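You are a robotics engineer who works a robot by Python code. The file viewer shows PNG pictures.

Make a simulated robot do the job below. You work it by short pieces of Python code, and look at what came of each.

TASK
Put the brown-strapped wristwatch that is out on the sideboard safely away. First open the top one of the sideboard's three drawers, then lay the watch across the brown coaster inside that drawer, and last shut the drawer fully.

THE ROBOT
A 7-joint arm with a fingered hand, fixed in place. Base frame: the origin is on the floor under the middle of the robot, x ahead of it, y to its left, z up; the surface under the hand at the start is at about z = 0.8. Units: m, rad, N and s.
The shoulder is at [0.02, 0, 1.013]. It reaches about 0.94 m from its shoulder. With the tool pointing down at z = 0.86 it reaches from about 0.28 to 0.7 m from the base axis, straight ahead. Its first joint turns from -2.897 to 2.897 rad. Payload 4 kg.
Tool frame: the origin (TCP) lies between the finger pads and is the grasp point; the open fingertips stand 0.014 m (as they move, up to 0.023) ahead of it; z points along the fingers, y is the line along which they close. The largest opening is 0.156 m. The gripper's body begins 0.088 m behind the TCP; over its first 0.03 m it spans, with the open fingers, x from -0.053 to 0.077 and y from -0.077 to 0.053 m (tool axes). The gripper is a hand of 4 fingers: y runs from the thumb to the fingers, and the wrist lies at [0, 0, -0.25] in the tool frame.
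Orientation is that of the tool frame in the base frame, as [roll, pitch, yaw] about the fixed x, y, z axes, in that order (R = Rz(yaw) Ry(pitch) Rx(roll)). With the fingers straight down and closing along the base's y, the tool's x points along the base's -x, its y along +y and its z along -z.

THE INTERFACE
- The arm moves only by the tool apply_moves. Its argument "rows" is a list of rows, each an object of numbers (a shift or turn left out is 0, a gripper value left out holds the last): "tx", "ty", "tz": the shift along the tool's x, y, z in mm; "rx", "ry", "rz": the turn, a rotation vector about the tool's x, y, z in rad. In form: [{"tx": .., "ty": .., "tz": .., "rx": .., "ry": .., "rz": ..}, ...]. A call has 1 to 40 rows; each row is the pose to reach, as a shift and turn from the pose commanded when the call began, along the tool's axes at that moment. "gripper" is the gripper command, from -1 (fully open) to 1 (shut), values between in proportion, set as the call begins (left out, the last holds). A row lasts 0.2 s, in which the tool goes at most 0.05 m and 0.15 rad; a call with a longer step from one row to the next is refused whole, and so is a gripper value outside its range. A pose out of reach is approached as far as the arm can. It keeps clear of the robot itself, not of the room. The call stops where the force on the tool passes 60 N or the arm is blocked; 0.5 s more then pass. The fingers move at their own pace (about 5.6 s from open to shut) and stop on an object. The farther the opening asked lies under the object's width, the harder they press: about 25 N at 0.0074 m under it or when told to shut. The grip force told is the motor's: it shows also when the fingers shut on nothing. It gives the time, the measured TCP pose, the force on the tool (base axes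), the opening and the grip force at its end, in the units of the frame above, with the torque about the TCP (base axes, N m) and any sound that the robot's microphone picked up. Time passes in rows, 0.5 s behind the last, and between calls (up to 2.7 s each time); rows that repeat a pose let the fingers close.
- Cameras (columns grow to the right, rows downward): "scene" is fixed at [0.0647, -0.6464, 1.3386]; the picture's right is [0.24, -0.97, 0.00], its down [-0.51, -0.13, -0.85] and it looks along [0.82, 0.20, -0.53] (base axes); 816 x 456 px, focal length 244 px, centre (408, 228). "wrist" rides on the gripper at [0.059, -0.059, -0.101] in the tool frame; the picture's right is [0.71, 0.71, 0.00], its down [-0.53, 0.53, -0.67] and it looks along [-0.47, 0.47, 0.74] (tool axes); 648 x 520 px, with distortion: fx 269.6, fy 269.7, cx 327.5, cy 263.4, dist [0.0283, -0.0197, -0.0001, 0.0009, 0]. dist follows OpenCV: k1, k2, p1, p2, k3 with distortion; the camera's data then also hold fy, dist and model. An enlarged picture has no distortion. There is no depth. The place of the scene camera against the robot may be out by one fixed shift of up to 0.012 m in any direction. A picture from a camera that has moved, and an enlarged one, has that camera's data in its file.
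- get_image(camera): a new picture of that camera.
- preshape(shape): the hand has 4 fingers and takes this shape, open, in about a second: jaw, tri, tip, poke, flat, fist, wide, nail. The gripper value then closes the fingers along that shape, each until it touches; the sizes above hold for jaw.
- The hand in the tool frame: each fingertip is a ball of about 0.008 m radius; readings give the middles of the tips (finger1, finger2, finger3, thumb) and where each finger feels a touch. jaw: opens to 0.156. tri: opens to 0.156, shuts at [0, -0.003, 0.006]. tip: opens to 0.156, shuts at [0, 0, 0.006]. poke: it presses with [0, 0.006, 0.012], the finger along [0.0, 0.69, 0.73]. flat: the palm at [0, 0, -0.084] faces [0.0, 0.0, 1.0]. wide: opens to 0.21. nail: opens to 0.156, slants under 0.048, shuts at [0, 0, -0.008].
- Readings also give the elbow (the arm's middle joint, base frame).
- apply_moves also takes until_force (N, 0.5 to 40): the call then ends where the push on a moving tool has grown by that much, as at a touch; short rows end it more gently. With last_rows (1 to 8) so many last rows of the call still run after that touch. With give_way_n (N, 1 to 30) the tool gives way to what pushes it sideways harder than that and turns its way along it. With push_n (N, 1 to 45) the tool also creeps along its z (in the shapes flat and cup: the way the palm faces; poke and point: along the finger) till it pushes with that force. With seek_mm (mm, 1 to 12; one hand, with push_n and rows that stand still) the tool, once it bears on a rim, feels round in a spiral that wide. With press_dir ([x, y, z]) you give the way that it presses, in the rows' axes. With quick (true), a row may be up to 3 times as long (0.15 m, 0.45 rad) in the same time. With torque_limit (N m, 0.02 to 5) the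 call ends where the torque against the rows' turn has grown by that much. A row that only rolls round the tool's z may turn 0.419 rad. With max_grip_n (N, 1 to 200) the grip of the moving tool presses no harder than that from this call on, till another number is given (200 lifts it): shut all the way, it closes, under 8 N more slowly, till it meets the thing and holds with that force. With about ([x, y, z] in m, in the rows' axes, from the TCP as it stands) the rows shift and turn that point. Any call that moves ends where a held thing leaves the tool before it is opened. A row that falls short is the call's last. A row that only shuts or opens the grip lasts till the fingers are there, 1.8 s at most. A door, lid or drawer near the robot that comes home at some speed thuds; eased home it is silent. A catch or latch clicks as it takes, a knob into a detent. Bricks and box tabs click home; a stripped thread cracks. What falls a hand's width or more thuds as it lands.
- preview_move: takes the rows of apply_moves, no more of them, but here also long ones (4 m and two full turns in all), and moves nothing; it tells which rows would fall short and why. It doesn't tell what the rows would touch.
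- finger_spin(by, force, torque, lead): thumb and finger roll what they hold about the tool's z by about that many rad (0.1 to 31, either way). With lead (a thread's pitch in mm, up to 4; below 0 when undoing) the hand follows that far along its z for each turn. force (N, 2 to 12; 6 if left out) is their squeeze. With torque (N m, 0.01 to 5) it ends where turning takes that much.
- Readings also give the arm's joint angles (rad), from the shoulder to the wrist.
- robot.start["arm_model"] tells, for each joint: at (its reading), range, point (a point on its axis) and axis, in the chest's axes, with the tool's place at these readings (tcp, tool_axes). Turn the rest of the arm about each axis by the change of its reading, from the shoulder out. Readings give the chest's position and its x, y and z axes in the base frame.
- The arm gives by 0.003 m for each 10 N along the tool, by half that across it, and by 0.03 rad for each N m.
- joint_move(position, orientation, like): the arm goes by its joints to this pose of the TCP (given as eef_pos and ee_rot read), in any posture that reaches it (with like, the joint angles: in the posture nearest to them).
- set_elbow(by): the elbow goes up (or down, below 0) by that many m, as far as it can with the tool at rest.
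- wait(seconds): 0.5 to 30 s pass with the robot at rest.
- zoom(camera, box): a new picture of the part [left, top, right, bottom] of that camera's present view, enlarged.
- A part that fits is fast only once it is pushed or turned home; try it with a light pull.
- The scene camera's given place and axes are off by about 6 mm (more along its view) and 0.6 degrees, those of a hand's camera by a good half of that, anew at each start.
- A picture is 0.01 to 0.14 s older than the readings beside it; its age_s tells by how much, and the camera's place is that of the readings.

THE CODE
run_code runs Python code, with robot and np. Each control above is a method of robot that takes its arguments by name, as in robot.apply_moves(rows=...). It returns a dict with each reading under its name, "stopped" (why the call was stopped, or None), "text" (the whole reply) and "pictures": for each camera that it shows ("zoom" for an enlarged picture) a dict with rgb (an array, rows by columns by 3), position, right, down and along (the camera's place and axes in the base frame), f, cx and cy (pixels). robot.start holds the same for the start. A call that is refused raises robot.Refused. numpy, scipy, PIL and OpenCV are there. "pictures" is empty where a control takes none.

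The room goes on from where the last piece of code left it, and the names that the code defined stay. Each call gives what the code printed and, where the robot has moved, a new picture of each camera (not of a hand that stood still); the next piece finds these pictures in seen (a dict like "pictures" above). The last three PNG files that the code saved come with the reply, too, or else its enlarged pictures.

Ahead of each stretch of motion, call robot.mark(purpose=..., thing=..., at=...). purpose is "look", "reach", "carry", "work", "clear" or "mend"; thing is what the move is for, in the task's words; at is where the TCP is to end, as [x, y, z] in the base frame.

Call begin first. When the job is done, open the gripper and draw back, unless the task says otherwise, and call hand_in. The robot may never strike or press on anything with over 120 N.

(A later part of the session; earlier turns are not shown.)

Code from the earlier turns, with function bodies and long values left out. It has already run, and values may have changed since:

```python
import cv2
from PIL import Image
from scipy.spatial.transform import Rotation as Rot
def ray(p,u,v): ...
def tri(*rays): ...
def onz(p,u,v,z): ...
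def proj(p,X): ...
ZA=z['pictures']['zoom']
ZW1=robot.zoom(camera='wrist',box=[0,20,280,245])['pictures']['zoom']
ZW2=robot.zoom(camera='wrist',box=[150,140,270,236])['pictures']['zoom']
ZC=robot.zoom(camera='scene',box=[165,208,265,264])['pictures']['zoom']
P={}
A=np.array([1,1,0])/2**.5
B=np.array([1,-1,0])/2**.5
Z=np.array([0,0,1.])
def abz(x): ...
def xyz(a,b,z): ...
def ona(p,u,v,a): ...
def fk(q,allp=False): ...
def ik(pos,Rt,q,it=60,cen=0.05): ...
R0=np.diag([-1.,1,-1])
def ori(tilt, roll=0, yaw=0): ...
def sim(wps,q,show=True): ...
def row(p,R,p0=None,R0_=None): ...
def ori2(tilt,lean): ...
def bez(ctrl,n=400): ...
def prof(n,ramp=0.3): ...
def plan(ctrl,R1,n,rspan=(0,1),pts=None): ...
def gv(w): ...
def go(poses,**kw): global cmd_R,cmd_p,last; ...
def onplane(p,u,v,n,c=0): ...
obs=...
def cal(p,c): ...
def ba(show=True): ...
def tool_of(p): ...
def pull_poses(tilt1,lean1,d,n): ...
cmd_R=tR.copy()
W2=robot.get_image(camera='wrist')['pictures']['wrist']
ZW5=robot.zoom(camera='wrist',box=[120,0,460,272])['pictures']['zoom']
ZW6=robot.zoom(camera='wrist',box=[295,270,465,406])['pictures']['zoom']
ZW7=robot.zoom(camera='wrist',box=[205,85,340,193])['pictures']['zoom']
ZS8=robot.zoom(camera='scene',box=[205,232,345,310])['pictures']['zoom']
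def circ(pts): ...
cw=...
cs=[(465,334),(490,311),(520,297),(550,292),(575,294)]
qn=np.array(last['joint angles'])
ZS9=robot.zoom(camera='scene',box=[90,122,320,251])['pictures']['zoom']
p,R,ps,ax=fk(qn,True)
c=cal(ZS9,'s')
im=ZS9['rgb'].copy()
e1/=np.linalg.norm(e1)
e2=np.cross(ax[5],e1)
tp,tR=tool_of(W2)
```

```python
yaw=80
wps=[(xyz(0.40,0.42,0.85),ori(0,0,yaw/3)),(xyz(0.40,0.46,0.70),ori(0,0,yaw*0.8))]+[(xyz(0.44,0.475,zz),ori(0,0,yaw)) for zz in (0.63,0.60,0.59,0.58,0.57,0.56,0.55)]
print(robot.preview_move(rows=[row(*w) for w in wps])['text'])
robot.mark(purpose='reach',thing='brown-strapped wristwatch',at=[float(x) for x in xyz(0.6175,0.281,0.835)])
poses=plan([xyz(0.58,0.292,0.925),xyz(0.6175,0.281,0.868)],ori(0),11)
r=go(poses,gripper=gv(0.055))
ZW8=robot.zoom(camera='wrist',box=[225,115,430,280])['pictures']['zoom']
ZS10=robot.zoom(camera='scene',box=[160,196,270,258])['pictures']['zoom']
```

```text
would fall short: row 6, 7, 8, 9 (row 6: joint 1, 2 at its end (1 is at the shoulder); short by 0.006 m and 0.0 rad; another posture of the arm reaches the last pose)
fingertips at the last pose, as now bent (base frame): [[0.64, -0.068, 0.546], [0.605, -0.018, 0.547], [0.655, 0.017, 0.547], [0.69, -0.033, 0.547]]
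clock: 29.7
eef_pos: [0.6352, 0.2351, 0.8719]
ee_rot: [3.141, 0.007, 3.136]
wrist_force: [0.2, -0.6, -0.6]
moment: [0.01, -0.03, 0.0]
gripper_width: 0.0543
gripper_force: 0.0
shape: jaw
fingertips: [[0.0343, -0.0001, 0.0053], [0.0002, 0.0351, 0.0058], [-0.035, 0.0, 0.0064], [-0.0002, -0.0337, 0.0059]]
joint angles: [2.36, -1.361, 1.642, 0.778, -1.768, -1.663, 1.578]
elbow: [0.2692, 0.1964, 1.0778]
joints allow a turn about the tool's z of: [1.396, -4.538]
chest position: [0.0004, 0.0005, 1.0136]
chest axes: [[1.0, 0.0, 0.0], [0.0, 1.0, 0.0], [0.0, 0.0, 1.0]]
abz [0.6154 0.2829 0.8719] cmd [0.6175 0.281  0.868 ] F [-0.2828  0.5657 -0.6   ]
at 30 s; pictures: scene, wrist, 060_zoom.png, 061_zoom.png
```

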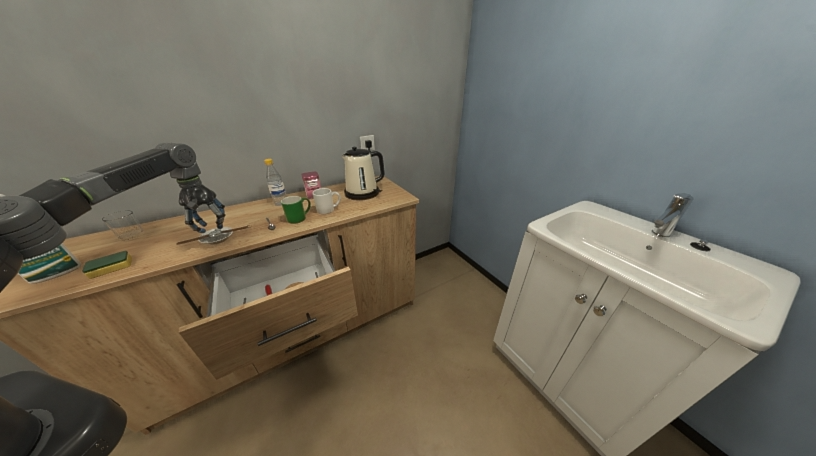

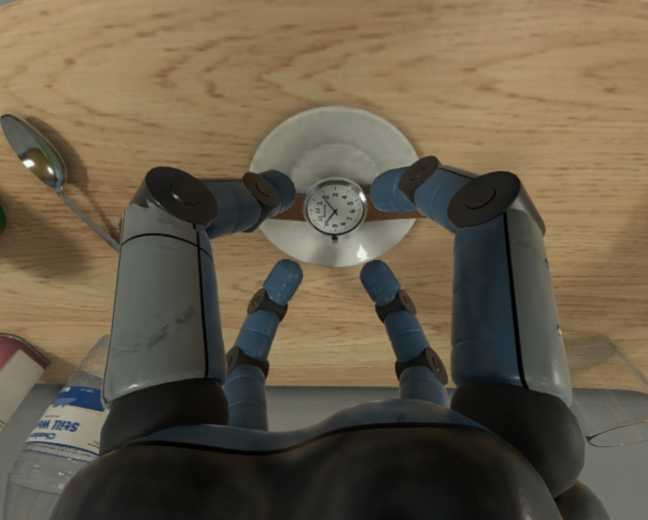

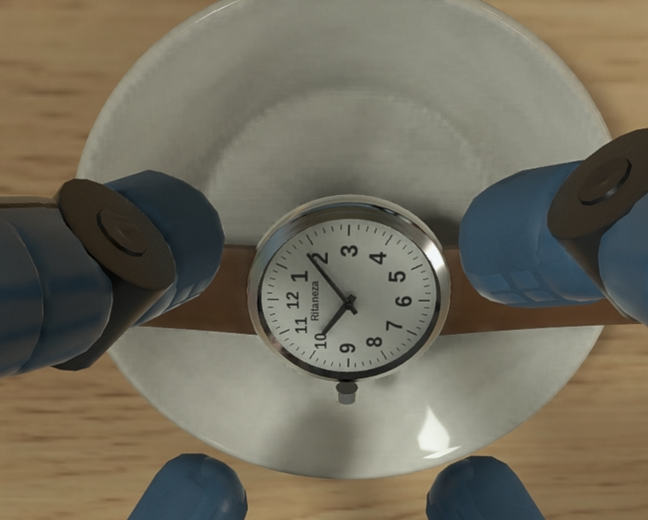

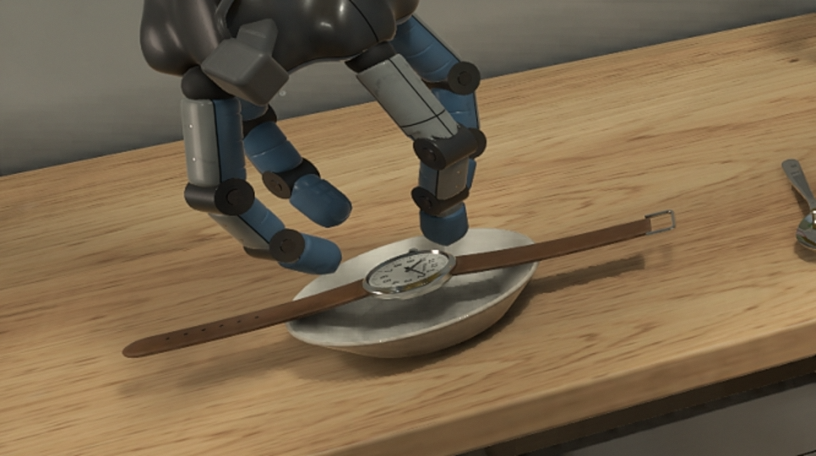

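```python
obs['dial'].append(('w',ZW8,349,302));obs['crown'].append(('w',ZW8,347,392))
obs['n3']=[('w',ZW8,349,251),('w',ZW6,369,247)]
obs['n9']=[('w',ZW8,347,348),('w',ZW6,361,284)]
obs['n12']=[('w',ZW8,293,299),('w',ZW6,335,265)]
ba(False)
for n in ('dial','crown','n9','n12','hole1','strap_tip','buckle','buckle2'):print(n,abz(P[n]))
tp,tR=tool_of(ZW8);print('tool',abz(tp),Rot.from_matrix(tR@cmd_R.T).as_rotvec())
zt=P['dial'][2]
cw=cal(ZW8,'w');cs_=cal(ZS10,'s')
print('case',circ([abz(onz(cw,u,v,zt-0.001)) for u,v in ((247,297),(451,290),(347,381),(349,203),(275,353),(420,355))]))
for zz in (0.818,0.822,0.826):
    c,rr,e=circ([abz(onz(cw,u,v,zz)) for u,v in ((78,172),(130,70),(222,2),(482,2),(570,75),(610,135),(603,328),(540,412),(350,478),(170,420),(110,350))])
    print('dish',zz,c,rr,e,[round(float(np.linalg.norm(abz(onz(cal(ZC,'s'),u,v,zz))[:2]-c)-rr),4) for u,v in ((275,266),(480,155),(553,188),(330,196))])
print('strap edges',[abz(onz(cw,u,v,0.828)) for u,v in ((235,245),(235,333),(455,250),(455,333))])
ims=[]
for c,p in ((cw,ZW8),(cs_,ZS10)):
    im=p['rgb'].copy()
    for t in ([0.035,0,0.006],[0,0.035,0.006],[-0.035,0,0.006],[0,-0.035,0.006]):
        X=tp+tR@np.array(t);d=X-c['position'];d/=np.linalg.norm(d);e1=np.cross(d,Z);e1/=np.linalg.norm(e1);e2=np.cross(d,e1)
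        for a in np.linspace(0,6.28,40):
            u=proj(c,X+0.008*(np.cos(a)*e1+np.sin(a)*e2));cv2.circle(im,tuple(int(round(x)) for x in u),1,(0,255,0),-1)
    for dz,col in ((0,(255,0,0)),(-0.008,(255,255,0))):
        for a in np.linspace(0,6.28,50):
            u=proj(c,P['dial']+[0.0185*np.cos(a),0.0185*np.sin(a),dz]);cv2.circle(im,tuple(int(round(x)) for x in u),0,col,-1)
    ims.append(im)
Image.fromarray(ims[0]).save('o1.png');Image.fromarray(ims[1][130:380,230:580]).resize((1050,750),Image.LANCZOS).save('o2.png')
```

```text
{'s': array([-0.004 ,  0.0065,  0.0048, -0.003 , -0.0016,  0.0022]), 'w': array([-0.0005,  0.0022, -0.0038, -0.0004,  0.0009, -0.0021])} 4.513944629723486 45
dial [0.6187 0.2786 0.8323]
crown [0.6417 0.2787 0.8309]
n9 [0.6293 0.2788 0.8324]
n12 [0.6182 0.2894 0.8318]
hole1 [0.617  0.214  0.8274]
strap_tip [0.6174 0.1611 0.8253]
buckle [0.6076 0.3946 0.8255]
buckle2 [0.627  0.3946 0.8261]
tool [0.6156 0.2827 0.8719] [-0.0017 -0.0052 -0.0065]
case (array([0.6186, 0.2785]), np.float64(0.019770686508844774), np.float64(7.662779367851996e-05))
dish 0.818 [0.622  0.2782] 0.056810417737494553 0.0005017123607967068 [-0.0013, 0.0046, -0.005, 0.0075]
dish 0.822 [0.6197 0.2783] 0.05538108051089293 0.0004890893915792621 [-0.0009, 0.0008, -0.0025, 0.0028]
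dish 0.826 [0.6174 0.2784] 0.05395174328429253 0.00047646642236177754 [0.0001, -0.0027, 0.0007, -0.0017]
strap edges [array([0.6088, 0.3003, 0.828 ]), array([0.6286, 0.3018, 0.828 ]), array([0.6099, 0.2584, 0.828 ]), array([0.6286, 0.2565, 0.828 ])]
at 30 s; pictures: o1.png, o2.png
```

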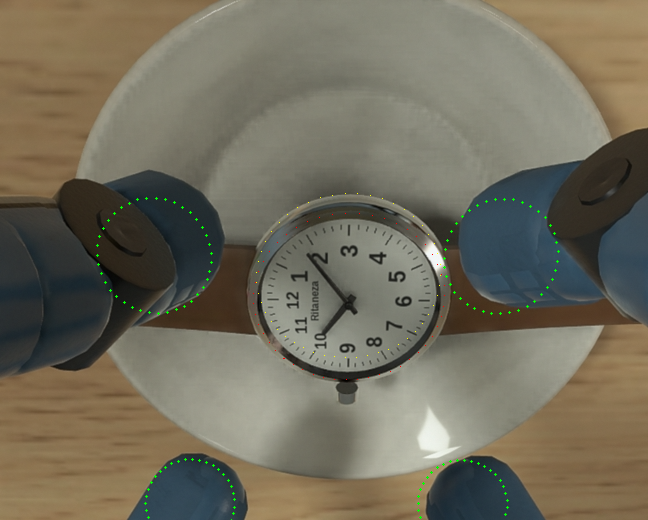

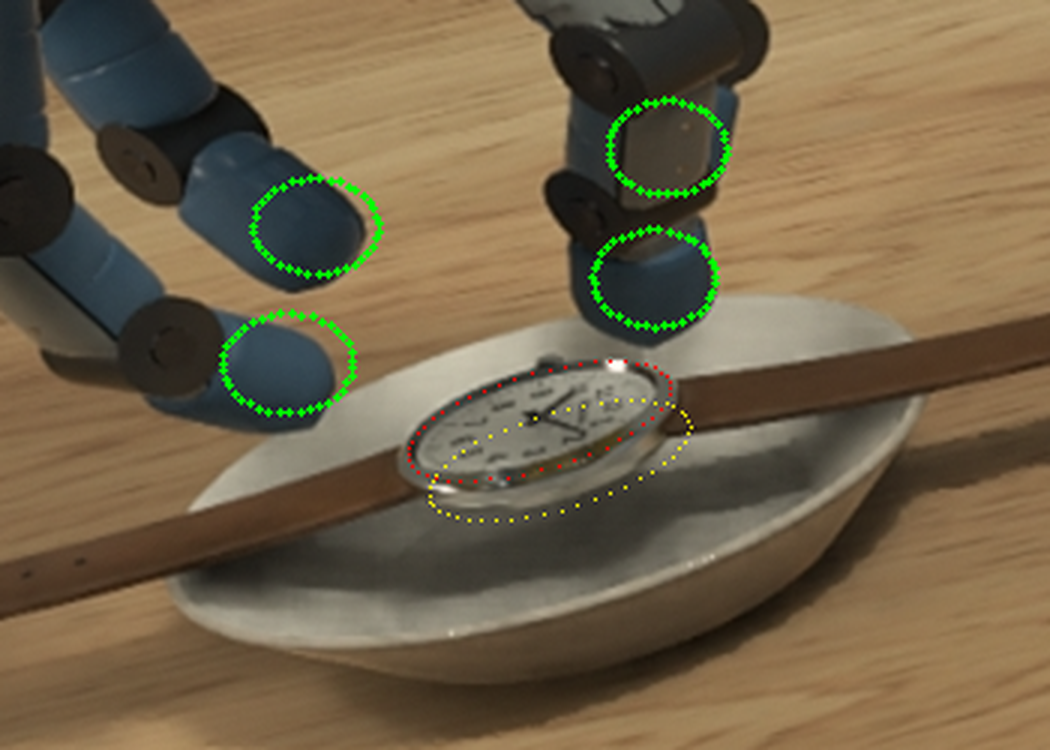

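```python
cmd_p=tp.copy();cmd_R=tR.copy()
WG=xyz(0.6187,0.280,0.8365)
robot.mark(purpose='reach',thing='brown-strapped wristwatch',at=[float(x) for x in WG])
r=go(plan([WG+0.015*Z,WG],ori(0),6))
ZW9=robot.zoom(camera='wrist',box=[235,160,425,312])['pictures']['zoom']
ZS11=robot.zoom(camera='scene',box=[175,212,255,257])['pictures']['zoom']
tp,tR=tool_of(ZW9);print('tool',abz(tp),Rot.from_matrix(tR@cmd_R.T).as_rotvec())
```

```text
clock: 31.4
eef_pos: [0.6344, 0.2395, 0.8365]
ee_rot: [3.134, 0.001, -3.136]
wrist_force: [0.2, -0.3, 0.1]
moment: [0.0, 0.01, -0.02]
gripper_width: 0.0543
gripper_force: 0.2
shape: jaw
fingertips: [[0.0343, -0.0001, 0.0053], [0.0002, 0.0351, 0.0058], [-0.035, 0.0, 0.0064], [-0.0002, -0.0337, 0.0059]]
joint angles: [2.354, -1.34, 1.815, 0.81, -1.895, -1.559, 1.574]
elbow: [0.2693, 0.1989, 1.077]
joints allow a turn about the tool's z of: [1.396, -4.712]
chest position: [0.0004, 0.0005, 1.0136]
chest axes: [[1.0, 0.0, 0.0], [0.0, 1.0, 0.0], [0.0, 0.0, 1.0]]
abz [0.6179 0.2792 0.8365] cmd [0.6187 0.28   0.8365] F [-0.0707  0.3536  0.1   ]
tool [0.617  0.279  0.8348] [0.007  0.0009 0.0051]
at 31 s; pictures: scene, wrist, 064_zoom.png, 065_zoom.png
```

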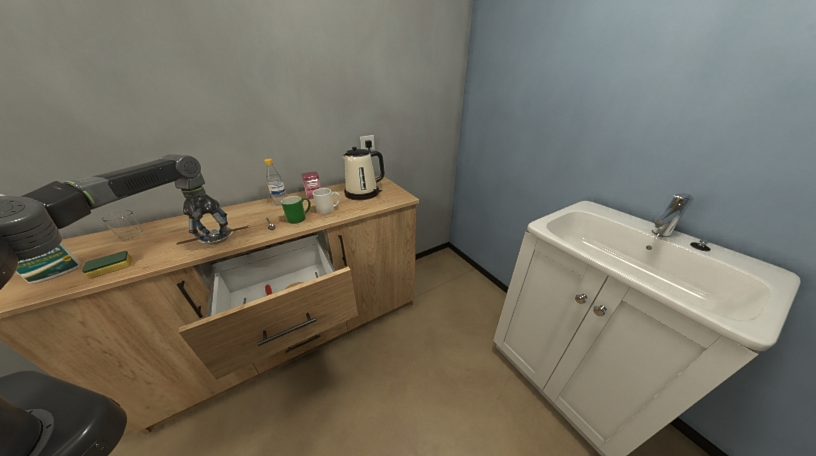

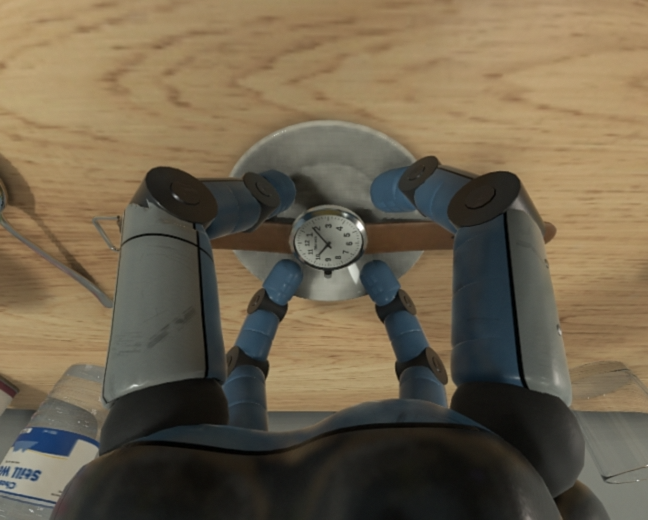

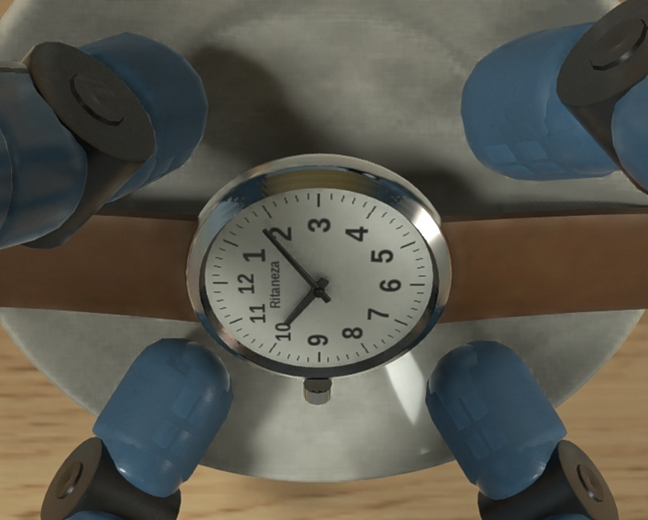

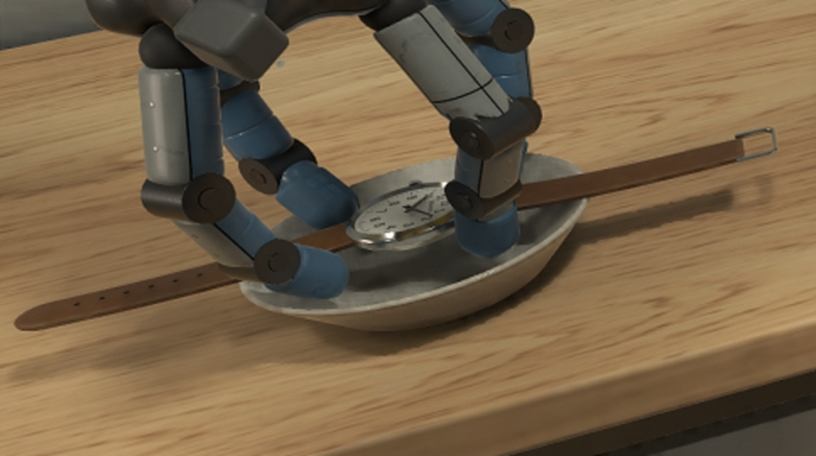

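```python
cw=cal(ZW9,'w');cs_=cal(ZS11,'s')
X,e=tri(ray(cw,320,290),ray(cs_,410,207));print('dial',abz(X),e,'rel',abz(X-tp))
for zz in (0.829,0.8313,0.834):print(zz,circ([abz(onz(cw,u,v,zz)) for u,v in ((186,275),(452,270),(319,378),(320,167),(225,347),(410,350))]))
ims=[]
for c,p in ((cw,ZW9),(cs_,ZS11)):
    im=p['rgb'].copy()
    for t in ([0.035,0,0.006],[0,0.035,0.006],[-0.035,0,0.006],[0,-0.035,0.006]):
        Y=tp+tR@np.array(t);d=Y-c['position'];d/=np.linalg.norm(d);e1=np.cross(d,Z);e1/=np.linalg.norm(e1);e2=np.cross(d,e1)
        for a in np.linspace(0,6.28,40):
            u=proj(c,Y+0.008*(np.cos(a)*e1+np.sin(a)*e2));cv2.circle(im,tuple(int(round(x)) for x in u),1,(0,255,0),-1)
    for a in np.linspace(0,6.28,50):
        u=proj(c,tp+tR@[0.02*np.cos(a),0.02*np.sin(a),0.006]);cv2.circle(im,tuple(int(round(x)) for x in u),1,(255,0,0),-1)
    ims.append(im)
Image.fromarray(ims[0]).save('o1.png');Image.fromarray(ims[1]).save('o2.png')
```

```text
dial [0.6154 0.2791 0.8348] [0.0003221749276402665, 0.00032217492764021095] rel [-0.0016  0.0001  0.    ]
0.829 (array([0.6184, 0.2788]), np.float64(0.020054478285662005), np.float64(6.209429351153495e-05))
0.8313 (array([0.6166, 0.2788]), np.float64(0.01963772413696129), np.float64(6.080390569583177e-05))
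0.834 (array([0.6145, 0.2789]), np.float64(0.01914849100589187), np.float64(5.928910260777174e-05))
at 31 s; pictures: o1.png, o2.png
```

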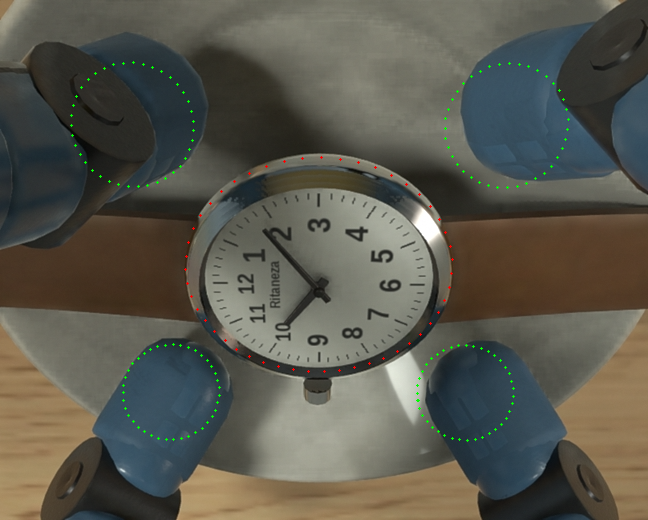

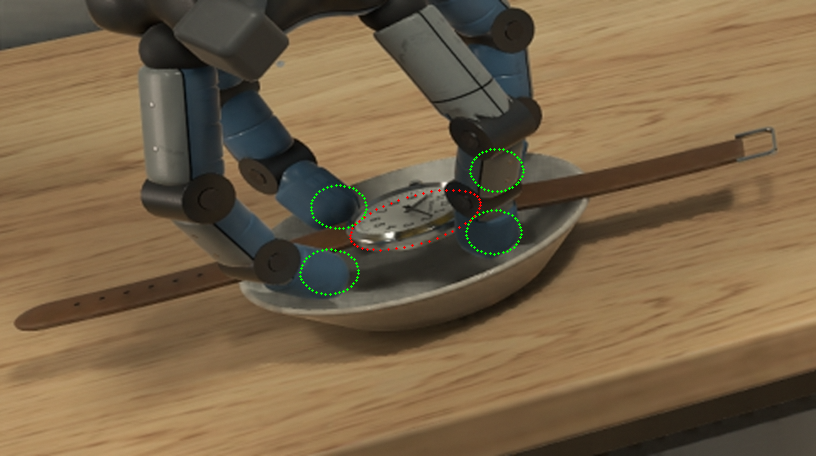

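```python
tgt=cmd_p+xyz(0.0006,0.0016,0.001)
r=go([(tgt,cmd_R)]*6,gripper=1,max_grip_n=10)
ZW9=robot.zoom(camera='wrist',box=[235,160,425,312])['pictures']['zoom']
ZS11=robot.zoom(camera='scene',box=[175,212,255,257])['pictures']['zoom']
```

```text
clock: 32.6
eef_pos: [0.6359, 0.2404, 0.8363]
ee_rot: [3.134, 0.001, -3.136]
wrist_force: [-0.1, 1.4, 0.4]
mean force: [0.02, -0.18, 0.22]
moment: [0.02, -0.02, 0.03]
gripper_width: 0.0362
gripper_force: 7.0
shape: jaw
fingertips: [[0.0249, 0.0001, 0.0062], [-0.0001, 0.0255, 0.0063], [-0.0263, 0.0004, 0.006], [0.0001, -0.0249, 0.0052]]
touch: [[0.0195, -0.0002, 0.0074], [0.0002, 0.0202, 0.0069], [-0.0195, 0.0004, 0.007], [0.0, -0.0189, 0.0055]]
joint angles: [2.361, -1.342, 1.813, 0.798, -1.895, -1.562, 1.578]
elbow: [0.2747, 0.1995, 1.0788]
joints allow a turn about the tool's z of: [1.396, -4.712]
chest position: [0.0004, 0.0005, 1.0136]
chest axes: [[1.0, 0.0, 0.0], [0.0, 1.0, 0.0], [0.0, 0.0, 1.0]]
abz [0.6196 0.2797 0.8363] cmd [0.6193 0.2816 0.8375] F [ 0.9192 -1.0607  0.4   ]
at 33 s; pictures: scene, wrist, 068_zoom.png, 069_zoom.png
```

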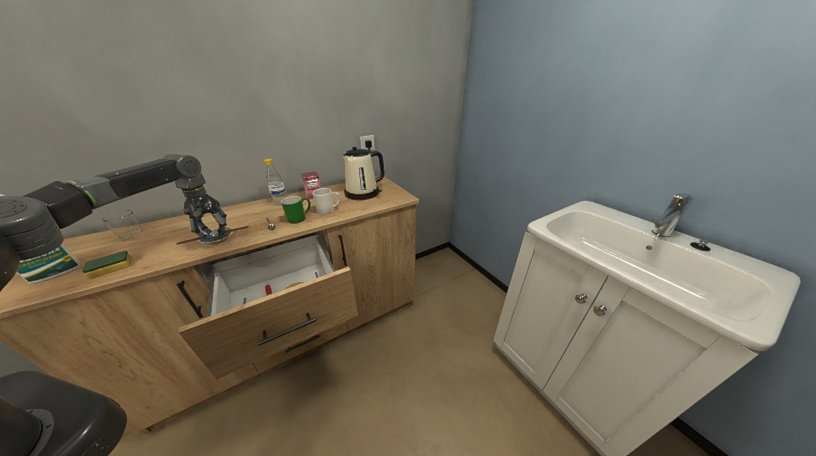

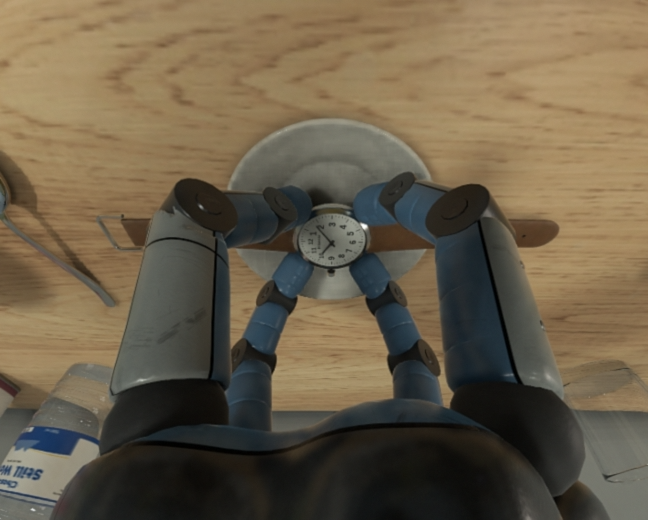

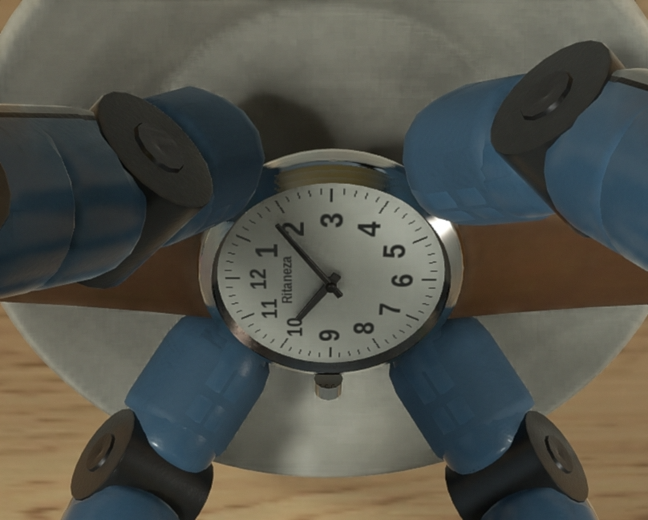

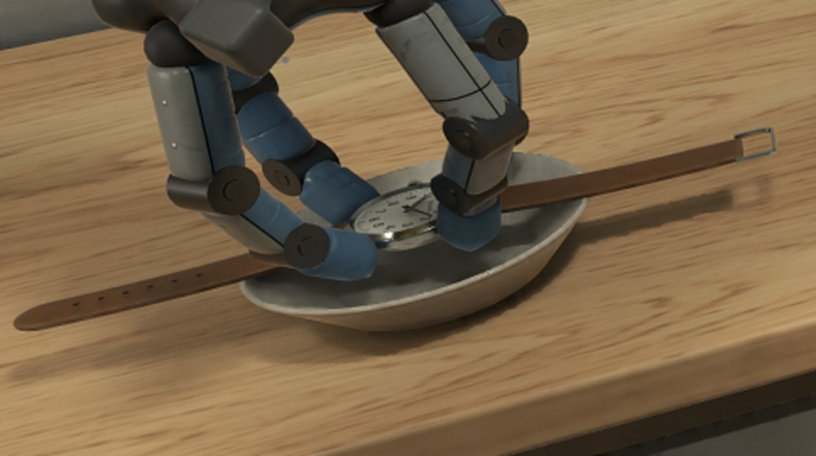

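```python
PL=xyz(0.439,0.4745,0.596)
robot.mark(purpose='carry',thing='brown-strapped wristwatch',at=[float(x) for x in PL])
r=go(plan([cmd_p+0.035*Z,cmd_p+xyz(-0.015,0.008,0.045)],cmd_R,7))
ZS12=robot.zoom(camera='scene',box=[165,200,265,256])['pictures']['zoom']
```

```text
clock: 34.7
eef_pos: [0.6311, 0.2234, 0.8822]
ee_rot: [3.134, 0.001, -3.136]
wrist_force: [0.5, 0.6, -0.2]
moment: [-0.01, -0.03, -0.02]
gripper_width: 0.0363
gripper_force: 8.9
shape: jaw
fingertips: [[0.0249, 0.0001, 0.0062], [-0.0015, 0.0251, 0.0055], [-0.0263, 0.0004, 0.006], [0.0001, -0.0249, 0.0052]]
touch: [[0.0183, -0.0003, 0.007], [-0.0019, 0.0197, 0.0065], [-0.0198, 0.0, 0.007], [-0.001, -0.0199, 0.0066]]
joint angles: [2.356, -1.279, 1.768, 0.833, -1.909, -1.625, 1.539]
elbow: [0.2707, 0.1947, 1.1042]
joints allow a turn about the tool's z of: [1.396, -4.712]
chest position: [0.0004, 0.0005, 1.0136]
chest axes: [[1.0, 0.0, 0.0], [0.0, 1.0, 0.0], [0.0, 0.0, 1.0]]
abz [0.6042 0.2883 0.8822] cmd [0.6043 0.2896 0.8825] F [ 0.7778 -0.0707 -0.2   ]
at 35 s; pictures: scene, wrist, 072_zoom.png
```

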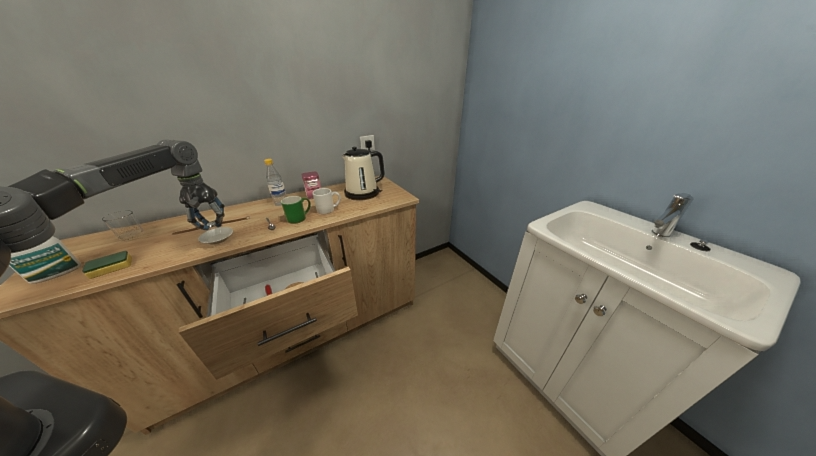

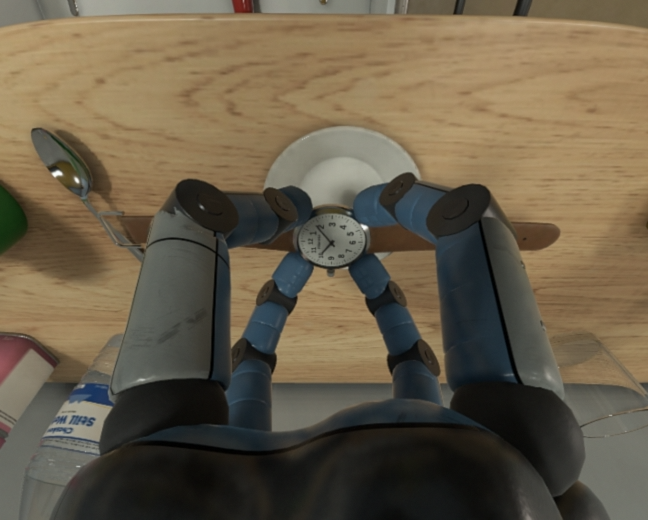

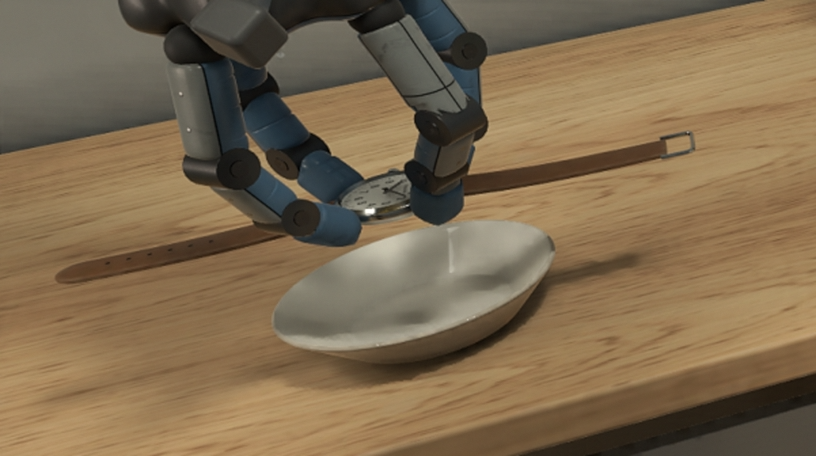

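```python
BOX=dict(top=([0.511,-0.3,0.775],[0.92,1.1,0.808]),front=([0.221,0.198,0.543],[0.243,0.657,0.775]),left=([0.24,0.222,0.55],[0.58,0.243,0.745]),right=([0.24,0.61,0.55],[0.58,0.632,0.745]),back=([0.569,0.22,0.55],[0.59,0.63,0.755]),dish=([0.563,0.223,0.8],[0.674,0.334,0.826]),mug=([0.56,0.49,0.8],[0.68,0.63,0.91]),bar=([0.178,0.343,0.654],[0.192,0.511,0.667]))
uB=R0.T@B;uC=R0.T@(-A)
HP=[('watch',uB*t+[0,0,0.009],0.009) for t in np.linspace(-0.112,0.11,9)]
HH=[('knuckle',np.array(d)*r_+[0,0,z_],0.011) for d in ([1,0,0],[0,1,0],[-1,0,0],[0,-1,0]) for r_,z_ in ((0.06,-0.035),(0.046,-0.095),(0.033,0.004))]+[('cam',uC*0.088+[0,0,-0.105],0.022)]+[('wrist',np.array([0,0,z_]),r_) for z_,r_ in ((-0.14,0.04),(-0.19,0.042),(-0.25,0.05))]
def clear(poses,pts,skip=()):
    best={};q=np.array(last['joint angles'])
    for i,(p,R) in enumerate(poses):
        q,e=ik(p,R,q);ps=fk(q,True)[2]
        allp=[(n,p+R@np.array(t),r_) for n,t,r_ in pts]+[('forearm',ps[4]+(ps[5]-ps[4])*u,0.045) for u in np.linspace(0,1,6)]
        for n,X,r_ in allp:
            X=abz(X)
            for b,(lo,hi) in BOX.items():
                if b in skip:continue
                d=np.linalg.norm(np.maximum(0,np.maximum(np.array(lo)-X,X-np.array(hi))))-r_
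                if d<best.get((n,b),(9,))[0]:best[(n,b)]=(round(float(d),3),i)
    print(sorted([(v,k) for k,v in best.items() if v[0]<0.05]))
YAW=76
RP=ori(0,0,YAW)
poses=plan([xyz(0.45,0.36,0.90),xyz(0.35,0.43,0.87),xyz(0.405,0.46,0.72),xyz(0.436,0.474,0.622)],RP,26,rspan=(0.1,0.95))
for p,R in poses[::2]:print(abz(p))
clear(poses,HP+HH)
print(robot.preview_move(rows=[row(*w) for w in poses+[(PL,RP),(PL-0.006*Z,RP)]])['text'])
```

```text
[0.6022 0.2906 0.8827]
[0.586  0.2981 0.8843]
[0.5562 0.3125 0.8862]
[0.5182 0.3324 0.8856]
[0.4789 0.3555 0.8795]
[0.4432 0.3805 0.8646]
[0.4163 0.4058 0.8375]
[0.403  0.4278 0.7995]
[0.4023 0.4447 0.7567]
[0.4095 0.4571 0.713 ]
[0.4202 0.4658 0.6724]
[0.4299 0.4711 0.6412]
[0.4353 0.4737 0.6242]
[((0.017, 25), ('watch', 'back')), ((0.018, 15), ('watch', 'top')), ((0.029, 25), ('cam', 'right')), ((0.033, 25), ('wrist', 'top')), ((0.037, 17), ('knuckle', 'top')), ((0.039, 0), ('watch', 'dish')), ((0.042, 0), ('knuckle', 'dish')), ((0.044, 7), ('watch', 'mug'))]
every row is in reach
fingertips at the last pose, as now bent (base frame): [[0.641, -0.047, 0.582], [0.623, -0.016, 0.583], [0.653, 0.003, 0.583], [0.671, -0.029, 0.582]]
at 35 s; pictures: scene, wrist
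```

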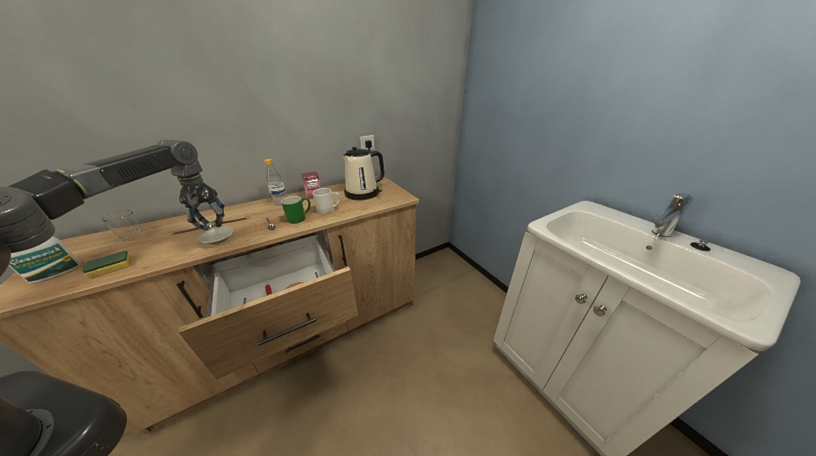

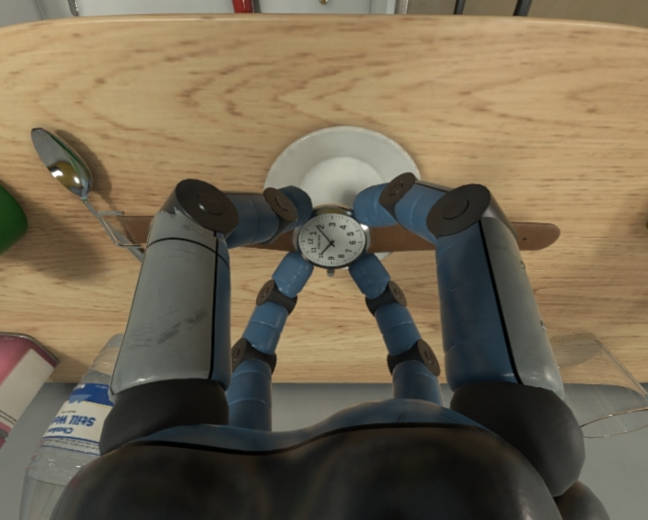

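```python
tp,tR=tool_of(seen['wrist']);cmd_R=tR.copy();RG=tR.copy()
RP=Rot.from_rotvec(Z*np.radians(YAW)).as_matrix()@RG
poses=plan([xyz(0.44,0.355,0.90),xyz(0.335,0.43,0.87),xyz(0.395,0.46,0.72),xyz(0.434,0.473,0.622)],RP,26,rspan=(0.15,0.97))
clear(poses,HP+HH)
pv=robot.preview_move(rows=[row(*w) for w in poses+[(PL,RP),(PL-0.004*Z,RP)]])['text'];print(pv)
if pv.startswith('every row'):
    r=go(poses)
    W3=robot.get_image(camera='wrist')['pictures']['wrist']
    ZS13=robot.zoom(camera='scene',box=[200,205,380,306])['pictures']['zoom']
```

```text
[((0.019, 25), ('watch', 'back')), ((0.029, 25), ('cam', 'right')), ((0.031, 15), ('watch', 'top')), ((0.034, 25), ('wrist', 'top')), ((0.039, 0), ('watch', 'dish')), ((0.041, 0), ('knuckle', 'dish')), ((0.043, 20), ('knuckle', 'top'))]
every row is in reach
fingertips at the last pose, as now bent (base frame): [[0.64, -0.049, 0.587], [0.622, -0.018, 0.587], [0.652, 0.0, 0.586], [0.67, -0.031, 0.586]]
clock: 40.4
eef_pos: [0.6414, -0.0269, 0.6219]
ee_rot: [3.139, -0.004, -1.811]
wrist_force: [-0.1, -0.1, -0.2]
moment: [0.01, -0.02, -0.01]
gripper_width: 0.0354
gripper_force: 10.0
shape: jaw
fingertips: [[0.0252, -0.001, 0.0062], [-0.0002, 0.0256, 0.0056], [-0.025, 0.0, 0.0059], [0.0001, -0.0249, 0.0052]]
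touch: [[0.0187, -0.0008, 0.0054], [-0.0001, 0.0203, 0.0071], [-0.0203, -0.0005, 0.0072], [0.0001, -0.0198, 0.0069]]
joint angles: [2.756, -1.459, 2.236, 1.021, -2.063, -1.091, -0.232]
elbow: [0.3329, 0.0981, 1.026]
joints allow a turn about the tool's z of: [3.142, -2.793]
chest position: [0.0004, 0.0005, 1.0136]
chest axes: [[1.0, 0.0, 0.0], [0.0, 1.0, 0.0], [0.0, 0.0, 1.0]]
abz [0.4345 0.4726 0.6219] cmd [0.434 0.473 0.622] F [-0.1414 -0.     -0.2   ]
at 40 s; pictures: scene, wrist, 079_zoom.png
```

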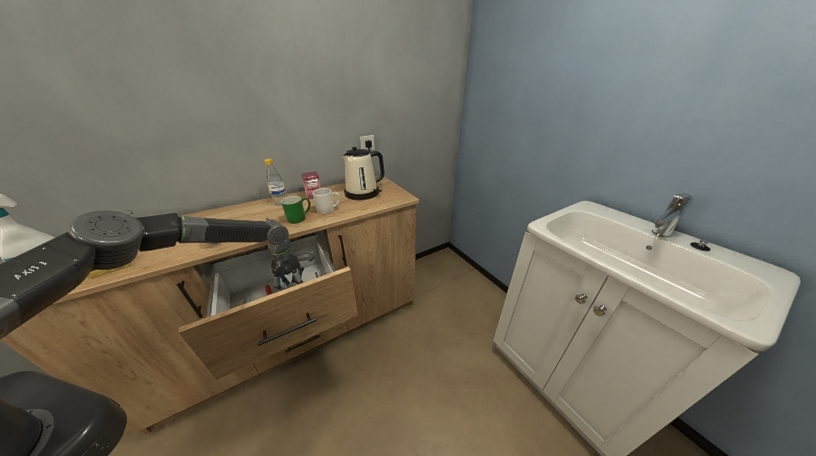

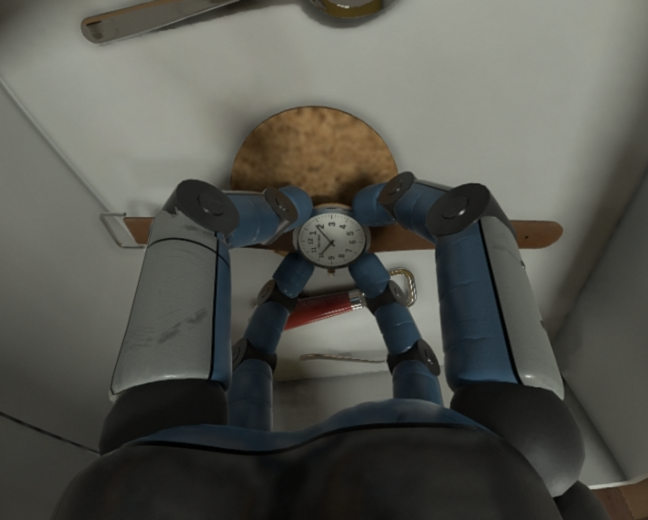

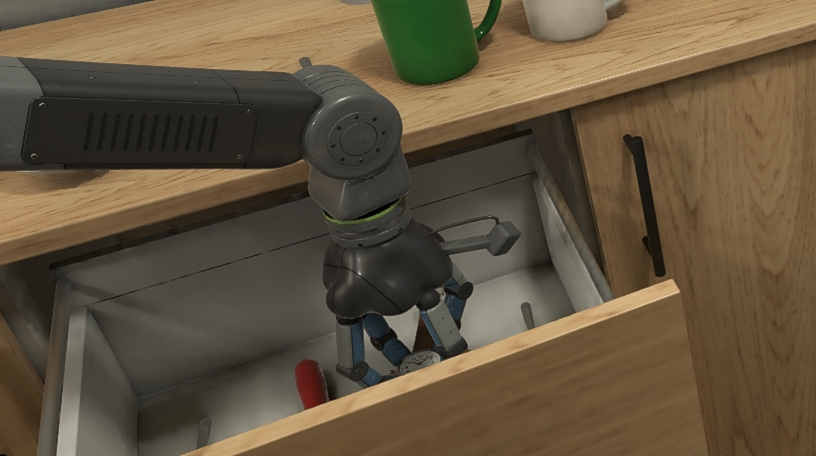

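```python
cw=cal(W3,'w');tp,tR=tool_of(W3);print(abz(tp))
for zz in (0.574,0.578,0.582,0.586):
    print(zz,circ([abz(onz(cw,u,v,zz)) for u,v in ((231,180),(240,147),(265,120),(314,106),(360,118),(385,143),(397,172),(277,251))]),'wall',abz(onz(cw,0,78,zz-0.005)),abz(onz(cw,108,207,zz-0.005)))
zc=tp[2]-0.002
print('dial',abz(onz(cw,331,243,zc)),'buckle',abz(onz(cw,100,214,zc-0.007)),abz(onz(cw,121,247,zc-0.007)))
```

```text
[0.4334 0.4727 0.6213]
0.574 (array([0.4405, 0.4756]), np.float64(0.05108383327944964), np.float64(0.00018606723863793278)) wall [0.5746 0.5749 0.569 ] [0.5748 0.4997 0.569 ]
0.578 (array([0.4398, 0.4777]), np.float64(0.04974464925428045), np.float64(0.00018118940826392348)) wall [0.5705 0.5744 0.573 ] [0.5707 0.5011 0.573 ]
0.582 (array([0.4391, 0.4798]), np.float64(0.048405465229119635), np.float64(0.00017631157788993197)) wall [0.5664 0.5739 0.577 ] [0.5666 0.5025 0.577 ]
0.586 (array([0.4385, 0.4819]), np.float64(0.047066281203955514), np.float64(0.000171433747515955)) wall [0.5624 0.5734 0.581 ] [0.5626 0.5039 0.581 ]
dial [0.4316 0.4737 0.6193] buckle [0.5374 0.5125 0.6123] [0.5424 0.4928 0.6123]
at 40 s; pictures: none, as the robot has not moved
```

```python
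PL=xyz(0.440,0.4742,0.587)
pts=bez([cmd_p,PL+0.026*Z,PL+0.018*Z,PL])
poses=plan(None,RP,12,pts=pts)
pv=robot.preview_move(rows=[row(*w) for w in poses])['text'];print(pv)
robot.mark(purpose='carry',thing='brown-strapped wristwatch onto the brown coaster',at=[float(x) for x in PL+0.004*Z])
r=go(poses,until_force=2.5)
```

```text
every row is in reach
fingertips at the last pose, as now bent (base frame): [[0.641, -0.049, 0.581], [0.622, -0.018, 0.581], [0.652, 0.0, 0.581], [0.671, -0.03, 0.581]]
clock: 43.0
eef_pos: [0.6453, -0.0228, 0.5962]
ee_rot: [3.139, -0.004, -1.811]
wrist_force: [0.6, 0.2, -0.1]
moment: [0.04, 0.03, -0.01]
gripper_width: 0.0363
gripper_force: 10.6
shape: jaw
fingertips: [[0.0252, -0.0003, 0.0057], [-0.0016, 0.0252, 0.0058], [-0.025, 0.0, 0.0059], [0.0001, -0.0249, 0.0052]]
touch: [[0.0183, 0.0007, 0.0073], [-0.001, 0.0197, 0.0065], [-0.0196, -0.0009, 0.0072], [0.0006, -0.0202, 0.006]]
joint angles: [2.855, -1.45, 2.443, 0.939, -2.283, -1.0, -0.136]
elbow: [0.3395, 0.0679, 1.0231]
joints allow a turn about the tool's z of: [3.142, -2.793]
chest position: [0.0004, 0.0005, 1.0136]
chest axes: [[1.0, 0.0, 0.0], [0.0, 1.0, 0.0], [0.0, 0.0, 1.0]]
stopped in row 11: the force on the tool changed by as much as was asked; the commanded pose now lies on the row's line, as far along as the tool got
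abz [0.4402 0.4724 0.5962] cmd [0.4402 0.4724 0.5962] F [ 0.5657  0.2828 -0.1   ]
at 43 s; pictures: scene, wrist
```

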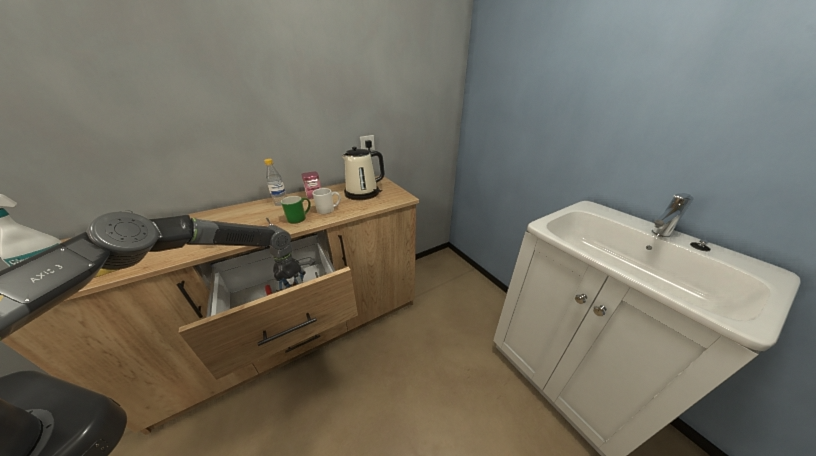

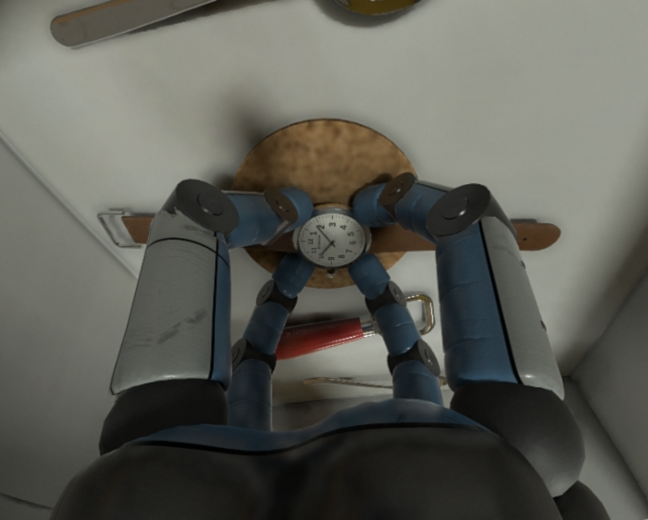

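```python
W4=seen['wrist'];cw=cal(W4,'w');tp,tR=tool_of(W4);print(abz(tp))
for zz in (0.574,0.578,0.582,0.586):
    print(zz,circ([abz(onz(cw,u,v,zz)) for u,v in ((233,182),(250,151),(285,127),(328,119),(370,128),(400,150),(415,172),(328,288),(262,266),(398,261))]))
print('dial',abz(onz(cw,331,243,tp[2]-0.003)))
ZW10=robot.zoom(camera='wrist',box=[205,110,445,302])['pictures']['zoom']
ZS14=robot.zoom(camera='scene',box=[200,205,380,306])['pictures']['zoom']
```

```text
[0.4399 0.4736 0.5967]
0.574 (array([0.4409, 0.4731]), np.float64(0.05298661375827517), np.float64(0.00029273795851383644))
0.578 (array([0.4403, 0.4757]), np.float64(0.05133055391057316), np.float64(0.0002835886367397428))
0.582 (array([0.4397, 0.4783]), np.float64(0.04967449406287224), np.float64(0.0002744393149656874))
0.586 (array([0.439 , 0.4808]), np.float64(0.04801843421516846), np.float64(0.0002652899931915987))
dial [0.4383 0.474  0.5937]
at 43 s; pictures: 084_zoom.png, 085_zoom.png
```

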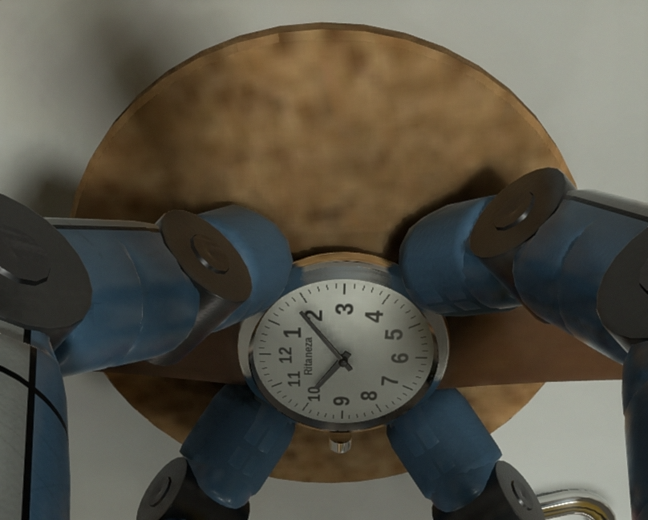

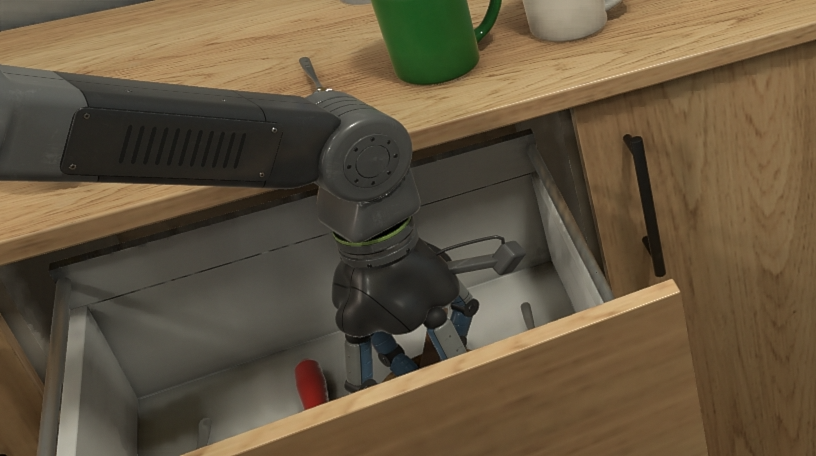

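```python
cmd_p=(cmd_p+tp)/2;cmd_R=RP.copy()
up=cmd_p+xyz(-0.008,-0.003,0.06)
robot.mark(purpose='clear',thing='brown-strapped wristwatch',at=[float(x) for x in up])
r=go([(cmd_p,cmd_R)],gripper=gv(0.049))
if r['gripper_width']>0.044:
    r=go(plan([cmd_p+0.03*Z,up],cmd_R,7))
    W5=robot.get_image(camera='wrist')['pictures']['wrist']
    ZS15=robot.zoom(camera='scene',box=[245,245,345,301])['pictures']['zoom']
```

```text
clock: 44.7
eef_pos: [0.6452, -0.0226, 0.5967]
ee_rot: [3.139, -0.002, -1.811]
wrist_force: [-0.5, 0.6, 1.1]
mean force: [0.0, -0.02, 1.02]
moment: [0.02, 0.01, -0.01]
gripper_width: 0.0499
gripper_force: 0.1
shape: jaw
fingertips: [[0.0323, 0.0005, 0.0063], [-0.0004, 0.033, 0.0067], [-0.0328, 0.0004, 0.0062], [0.0001, -0.0316, 0.0063]]
touch: [-, -, [-0.0315, -0.0025, 0.0151], -]
joint angles: [2.855, -1.449, 2.443, 0.941, -2.283, -1.0, -0.136]
elbow: [0.3401, 0.0692, 1.025]
joints allow a turn about the tool's z of: [3.142, -2.793]
chest position: [0.0004, 0.0005, 1.0136]
chest axes: [[1.0, 0.0, 0.0], [0.0, 1.0, 0.0], [0.0, 0.0, 1.0]]
abz [0.4402 0.4722 0.5967] cmd [0.44   0.473  0.5965] F [ 0.0707 -0.7778  1.1   ]
clock: 46.5
eef_pos: [0.6396, -0.0289, 0.6557]
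ee_rot: [3.141, -0.004, -1.811]
wrist_force: [1.3, -0.1, -0.7]
moment: [-0.02, 0.03, -0.01]
gripper_width: 0.0497
gripper_force: 0.0
shape: jaw
fingertips: [[0.0323, 0.0005, 0.0063], [-0.0004, 0.033, 0.0067], [-0.032, 0.0, 0.0057], [0.0001, -0.0316, 0.0063]]
joint angles: [2.752, -1.36, 2.278, 1.087, -2.149, -1.089, -0.23]
elbow: [0.3295, 0.0971, 1.0559]
joints allow a turn about the tool's z of: [3.142, -2.793]
chest position: [0.0004, 0.0005, 1.0136]
chest axes: [[1.0, 0.0, 0.0], [0.0, 1.0, 0.0], [0.0, 0.0, 1.0]]
abz [0.4318 0.4727 0.6557] cmd [0.432  0.47   0.6565] F [ 0.8485  0.9899 -0.7   ]
at 47 s; pictures: scene, wrist, 089_zoom.png
```

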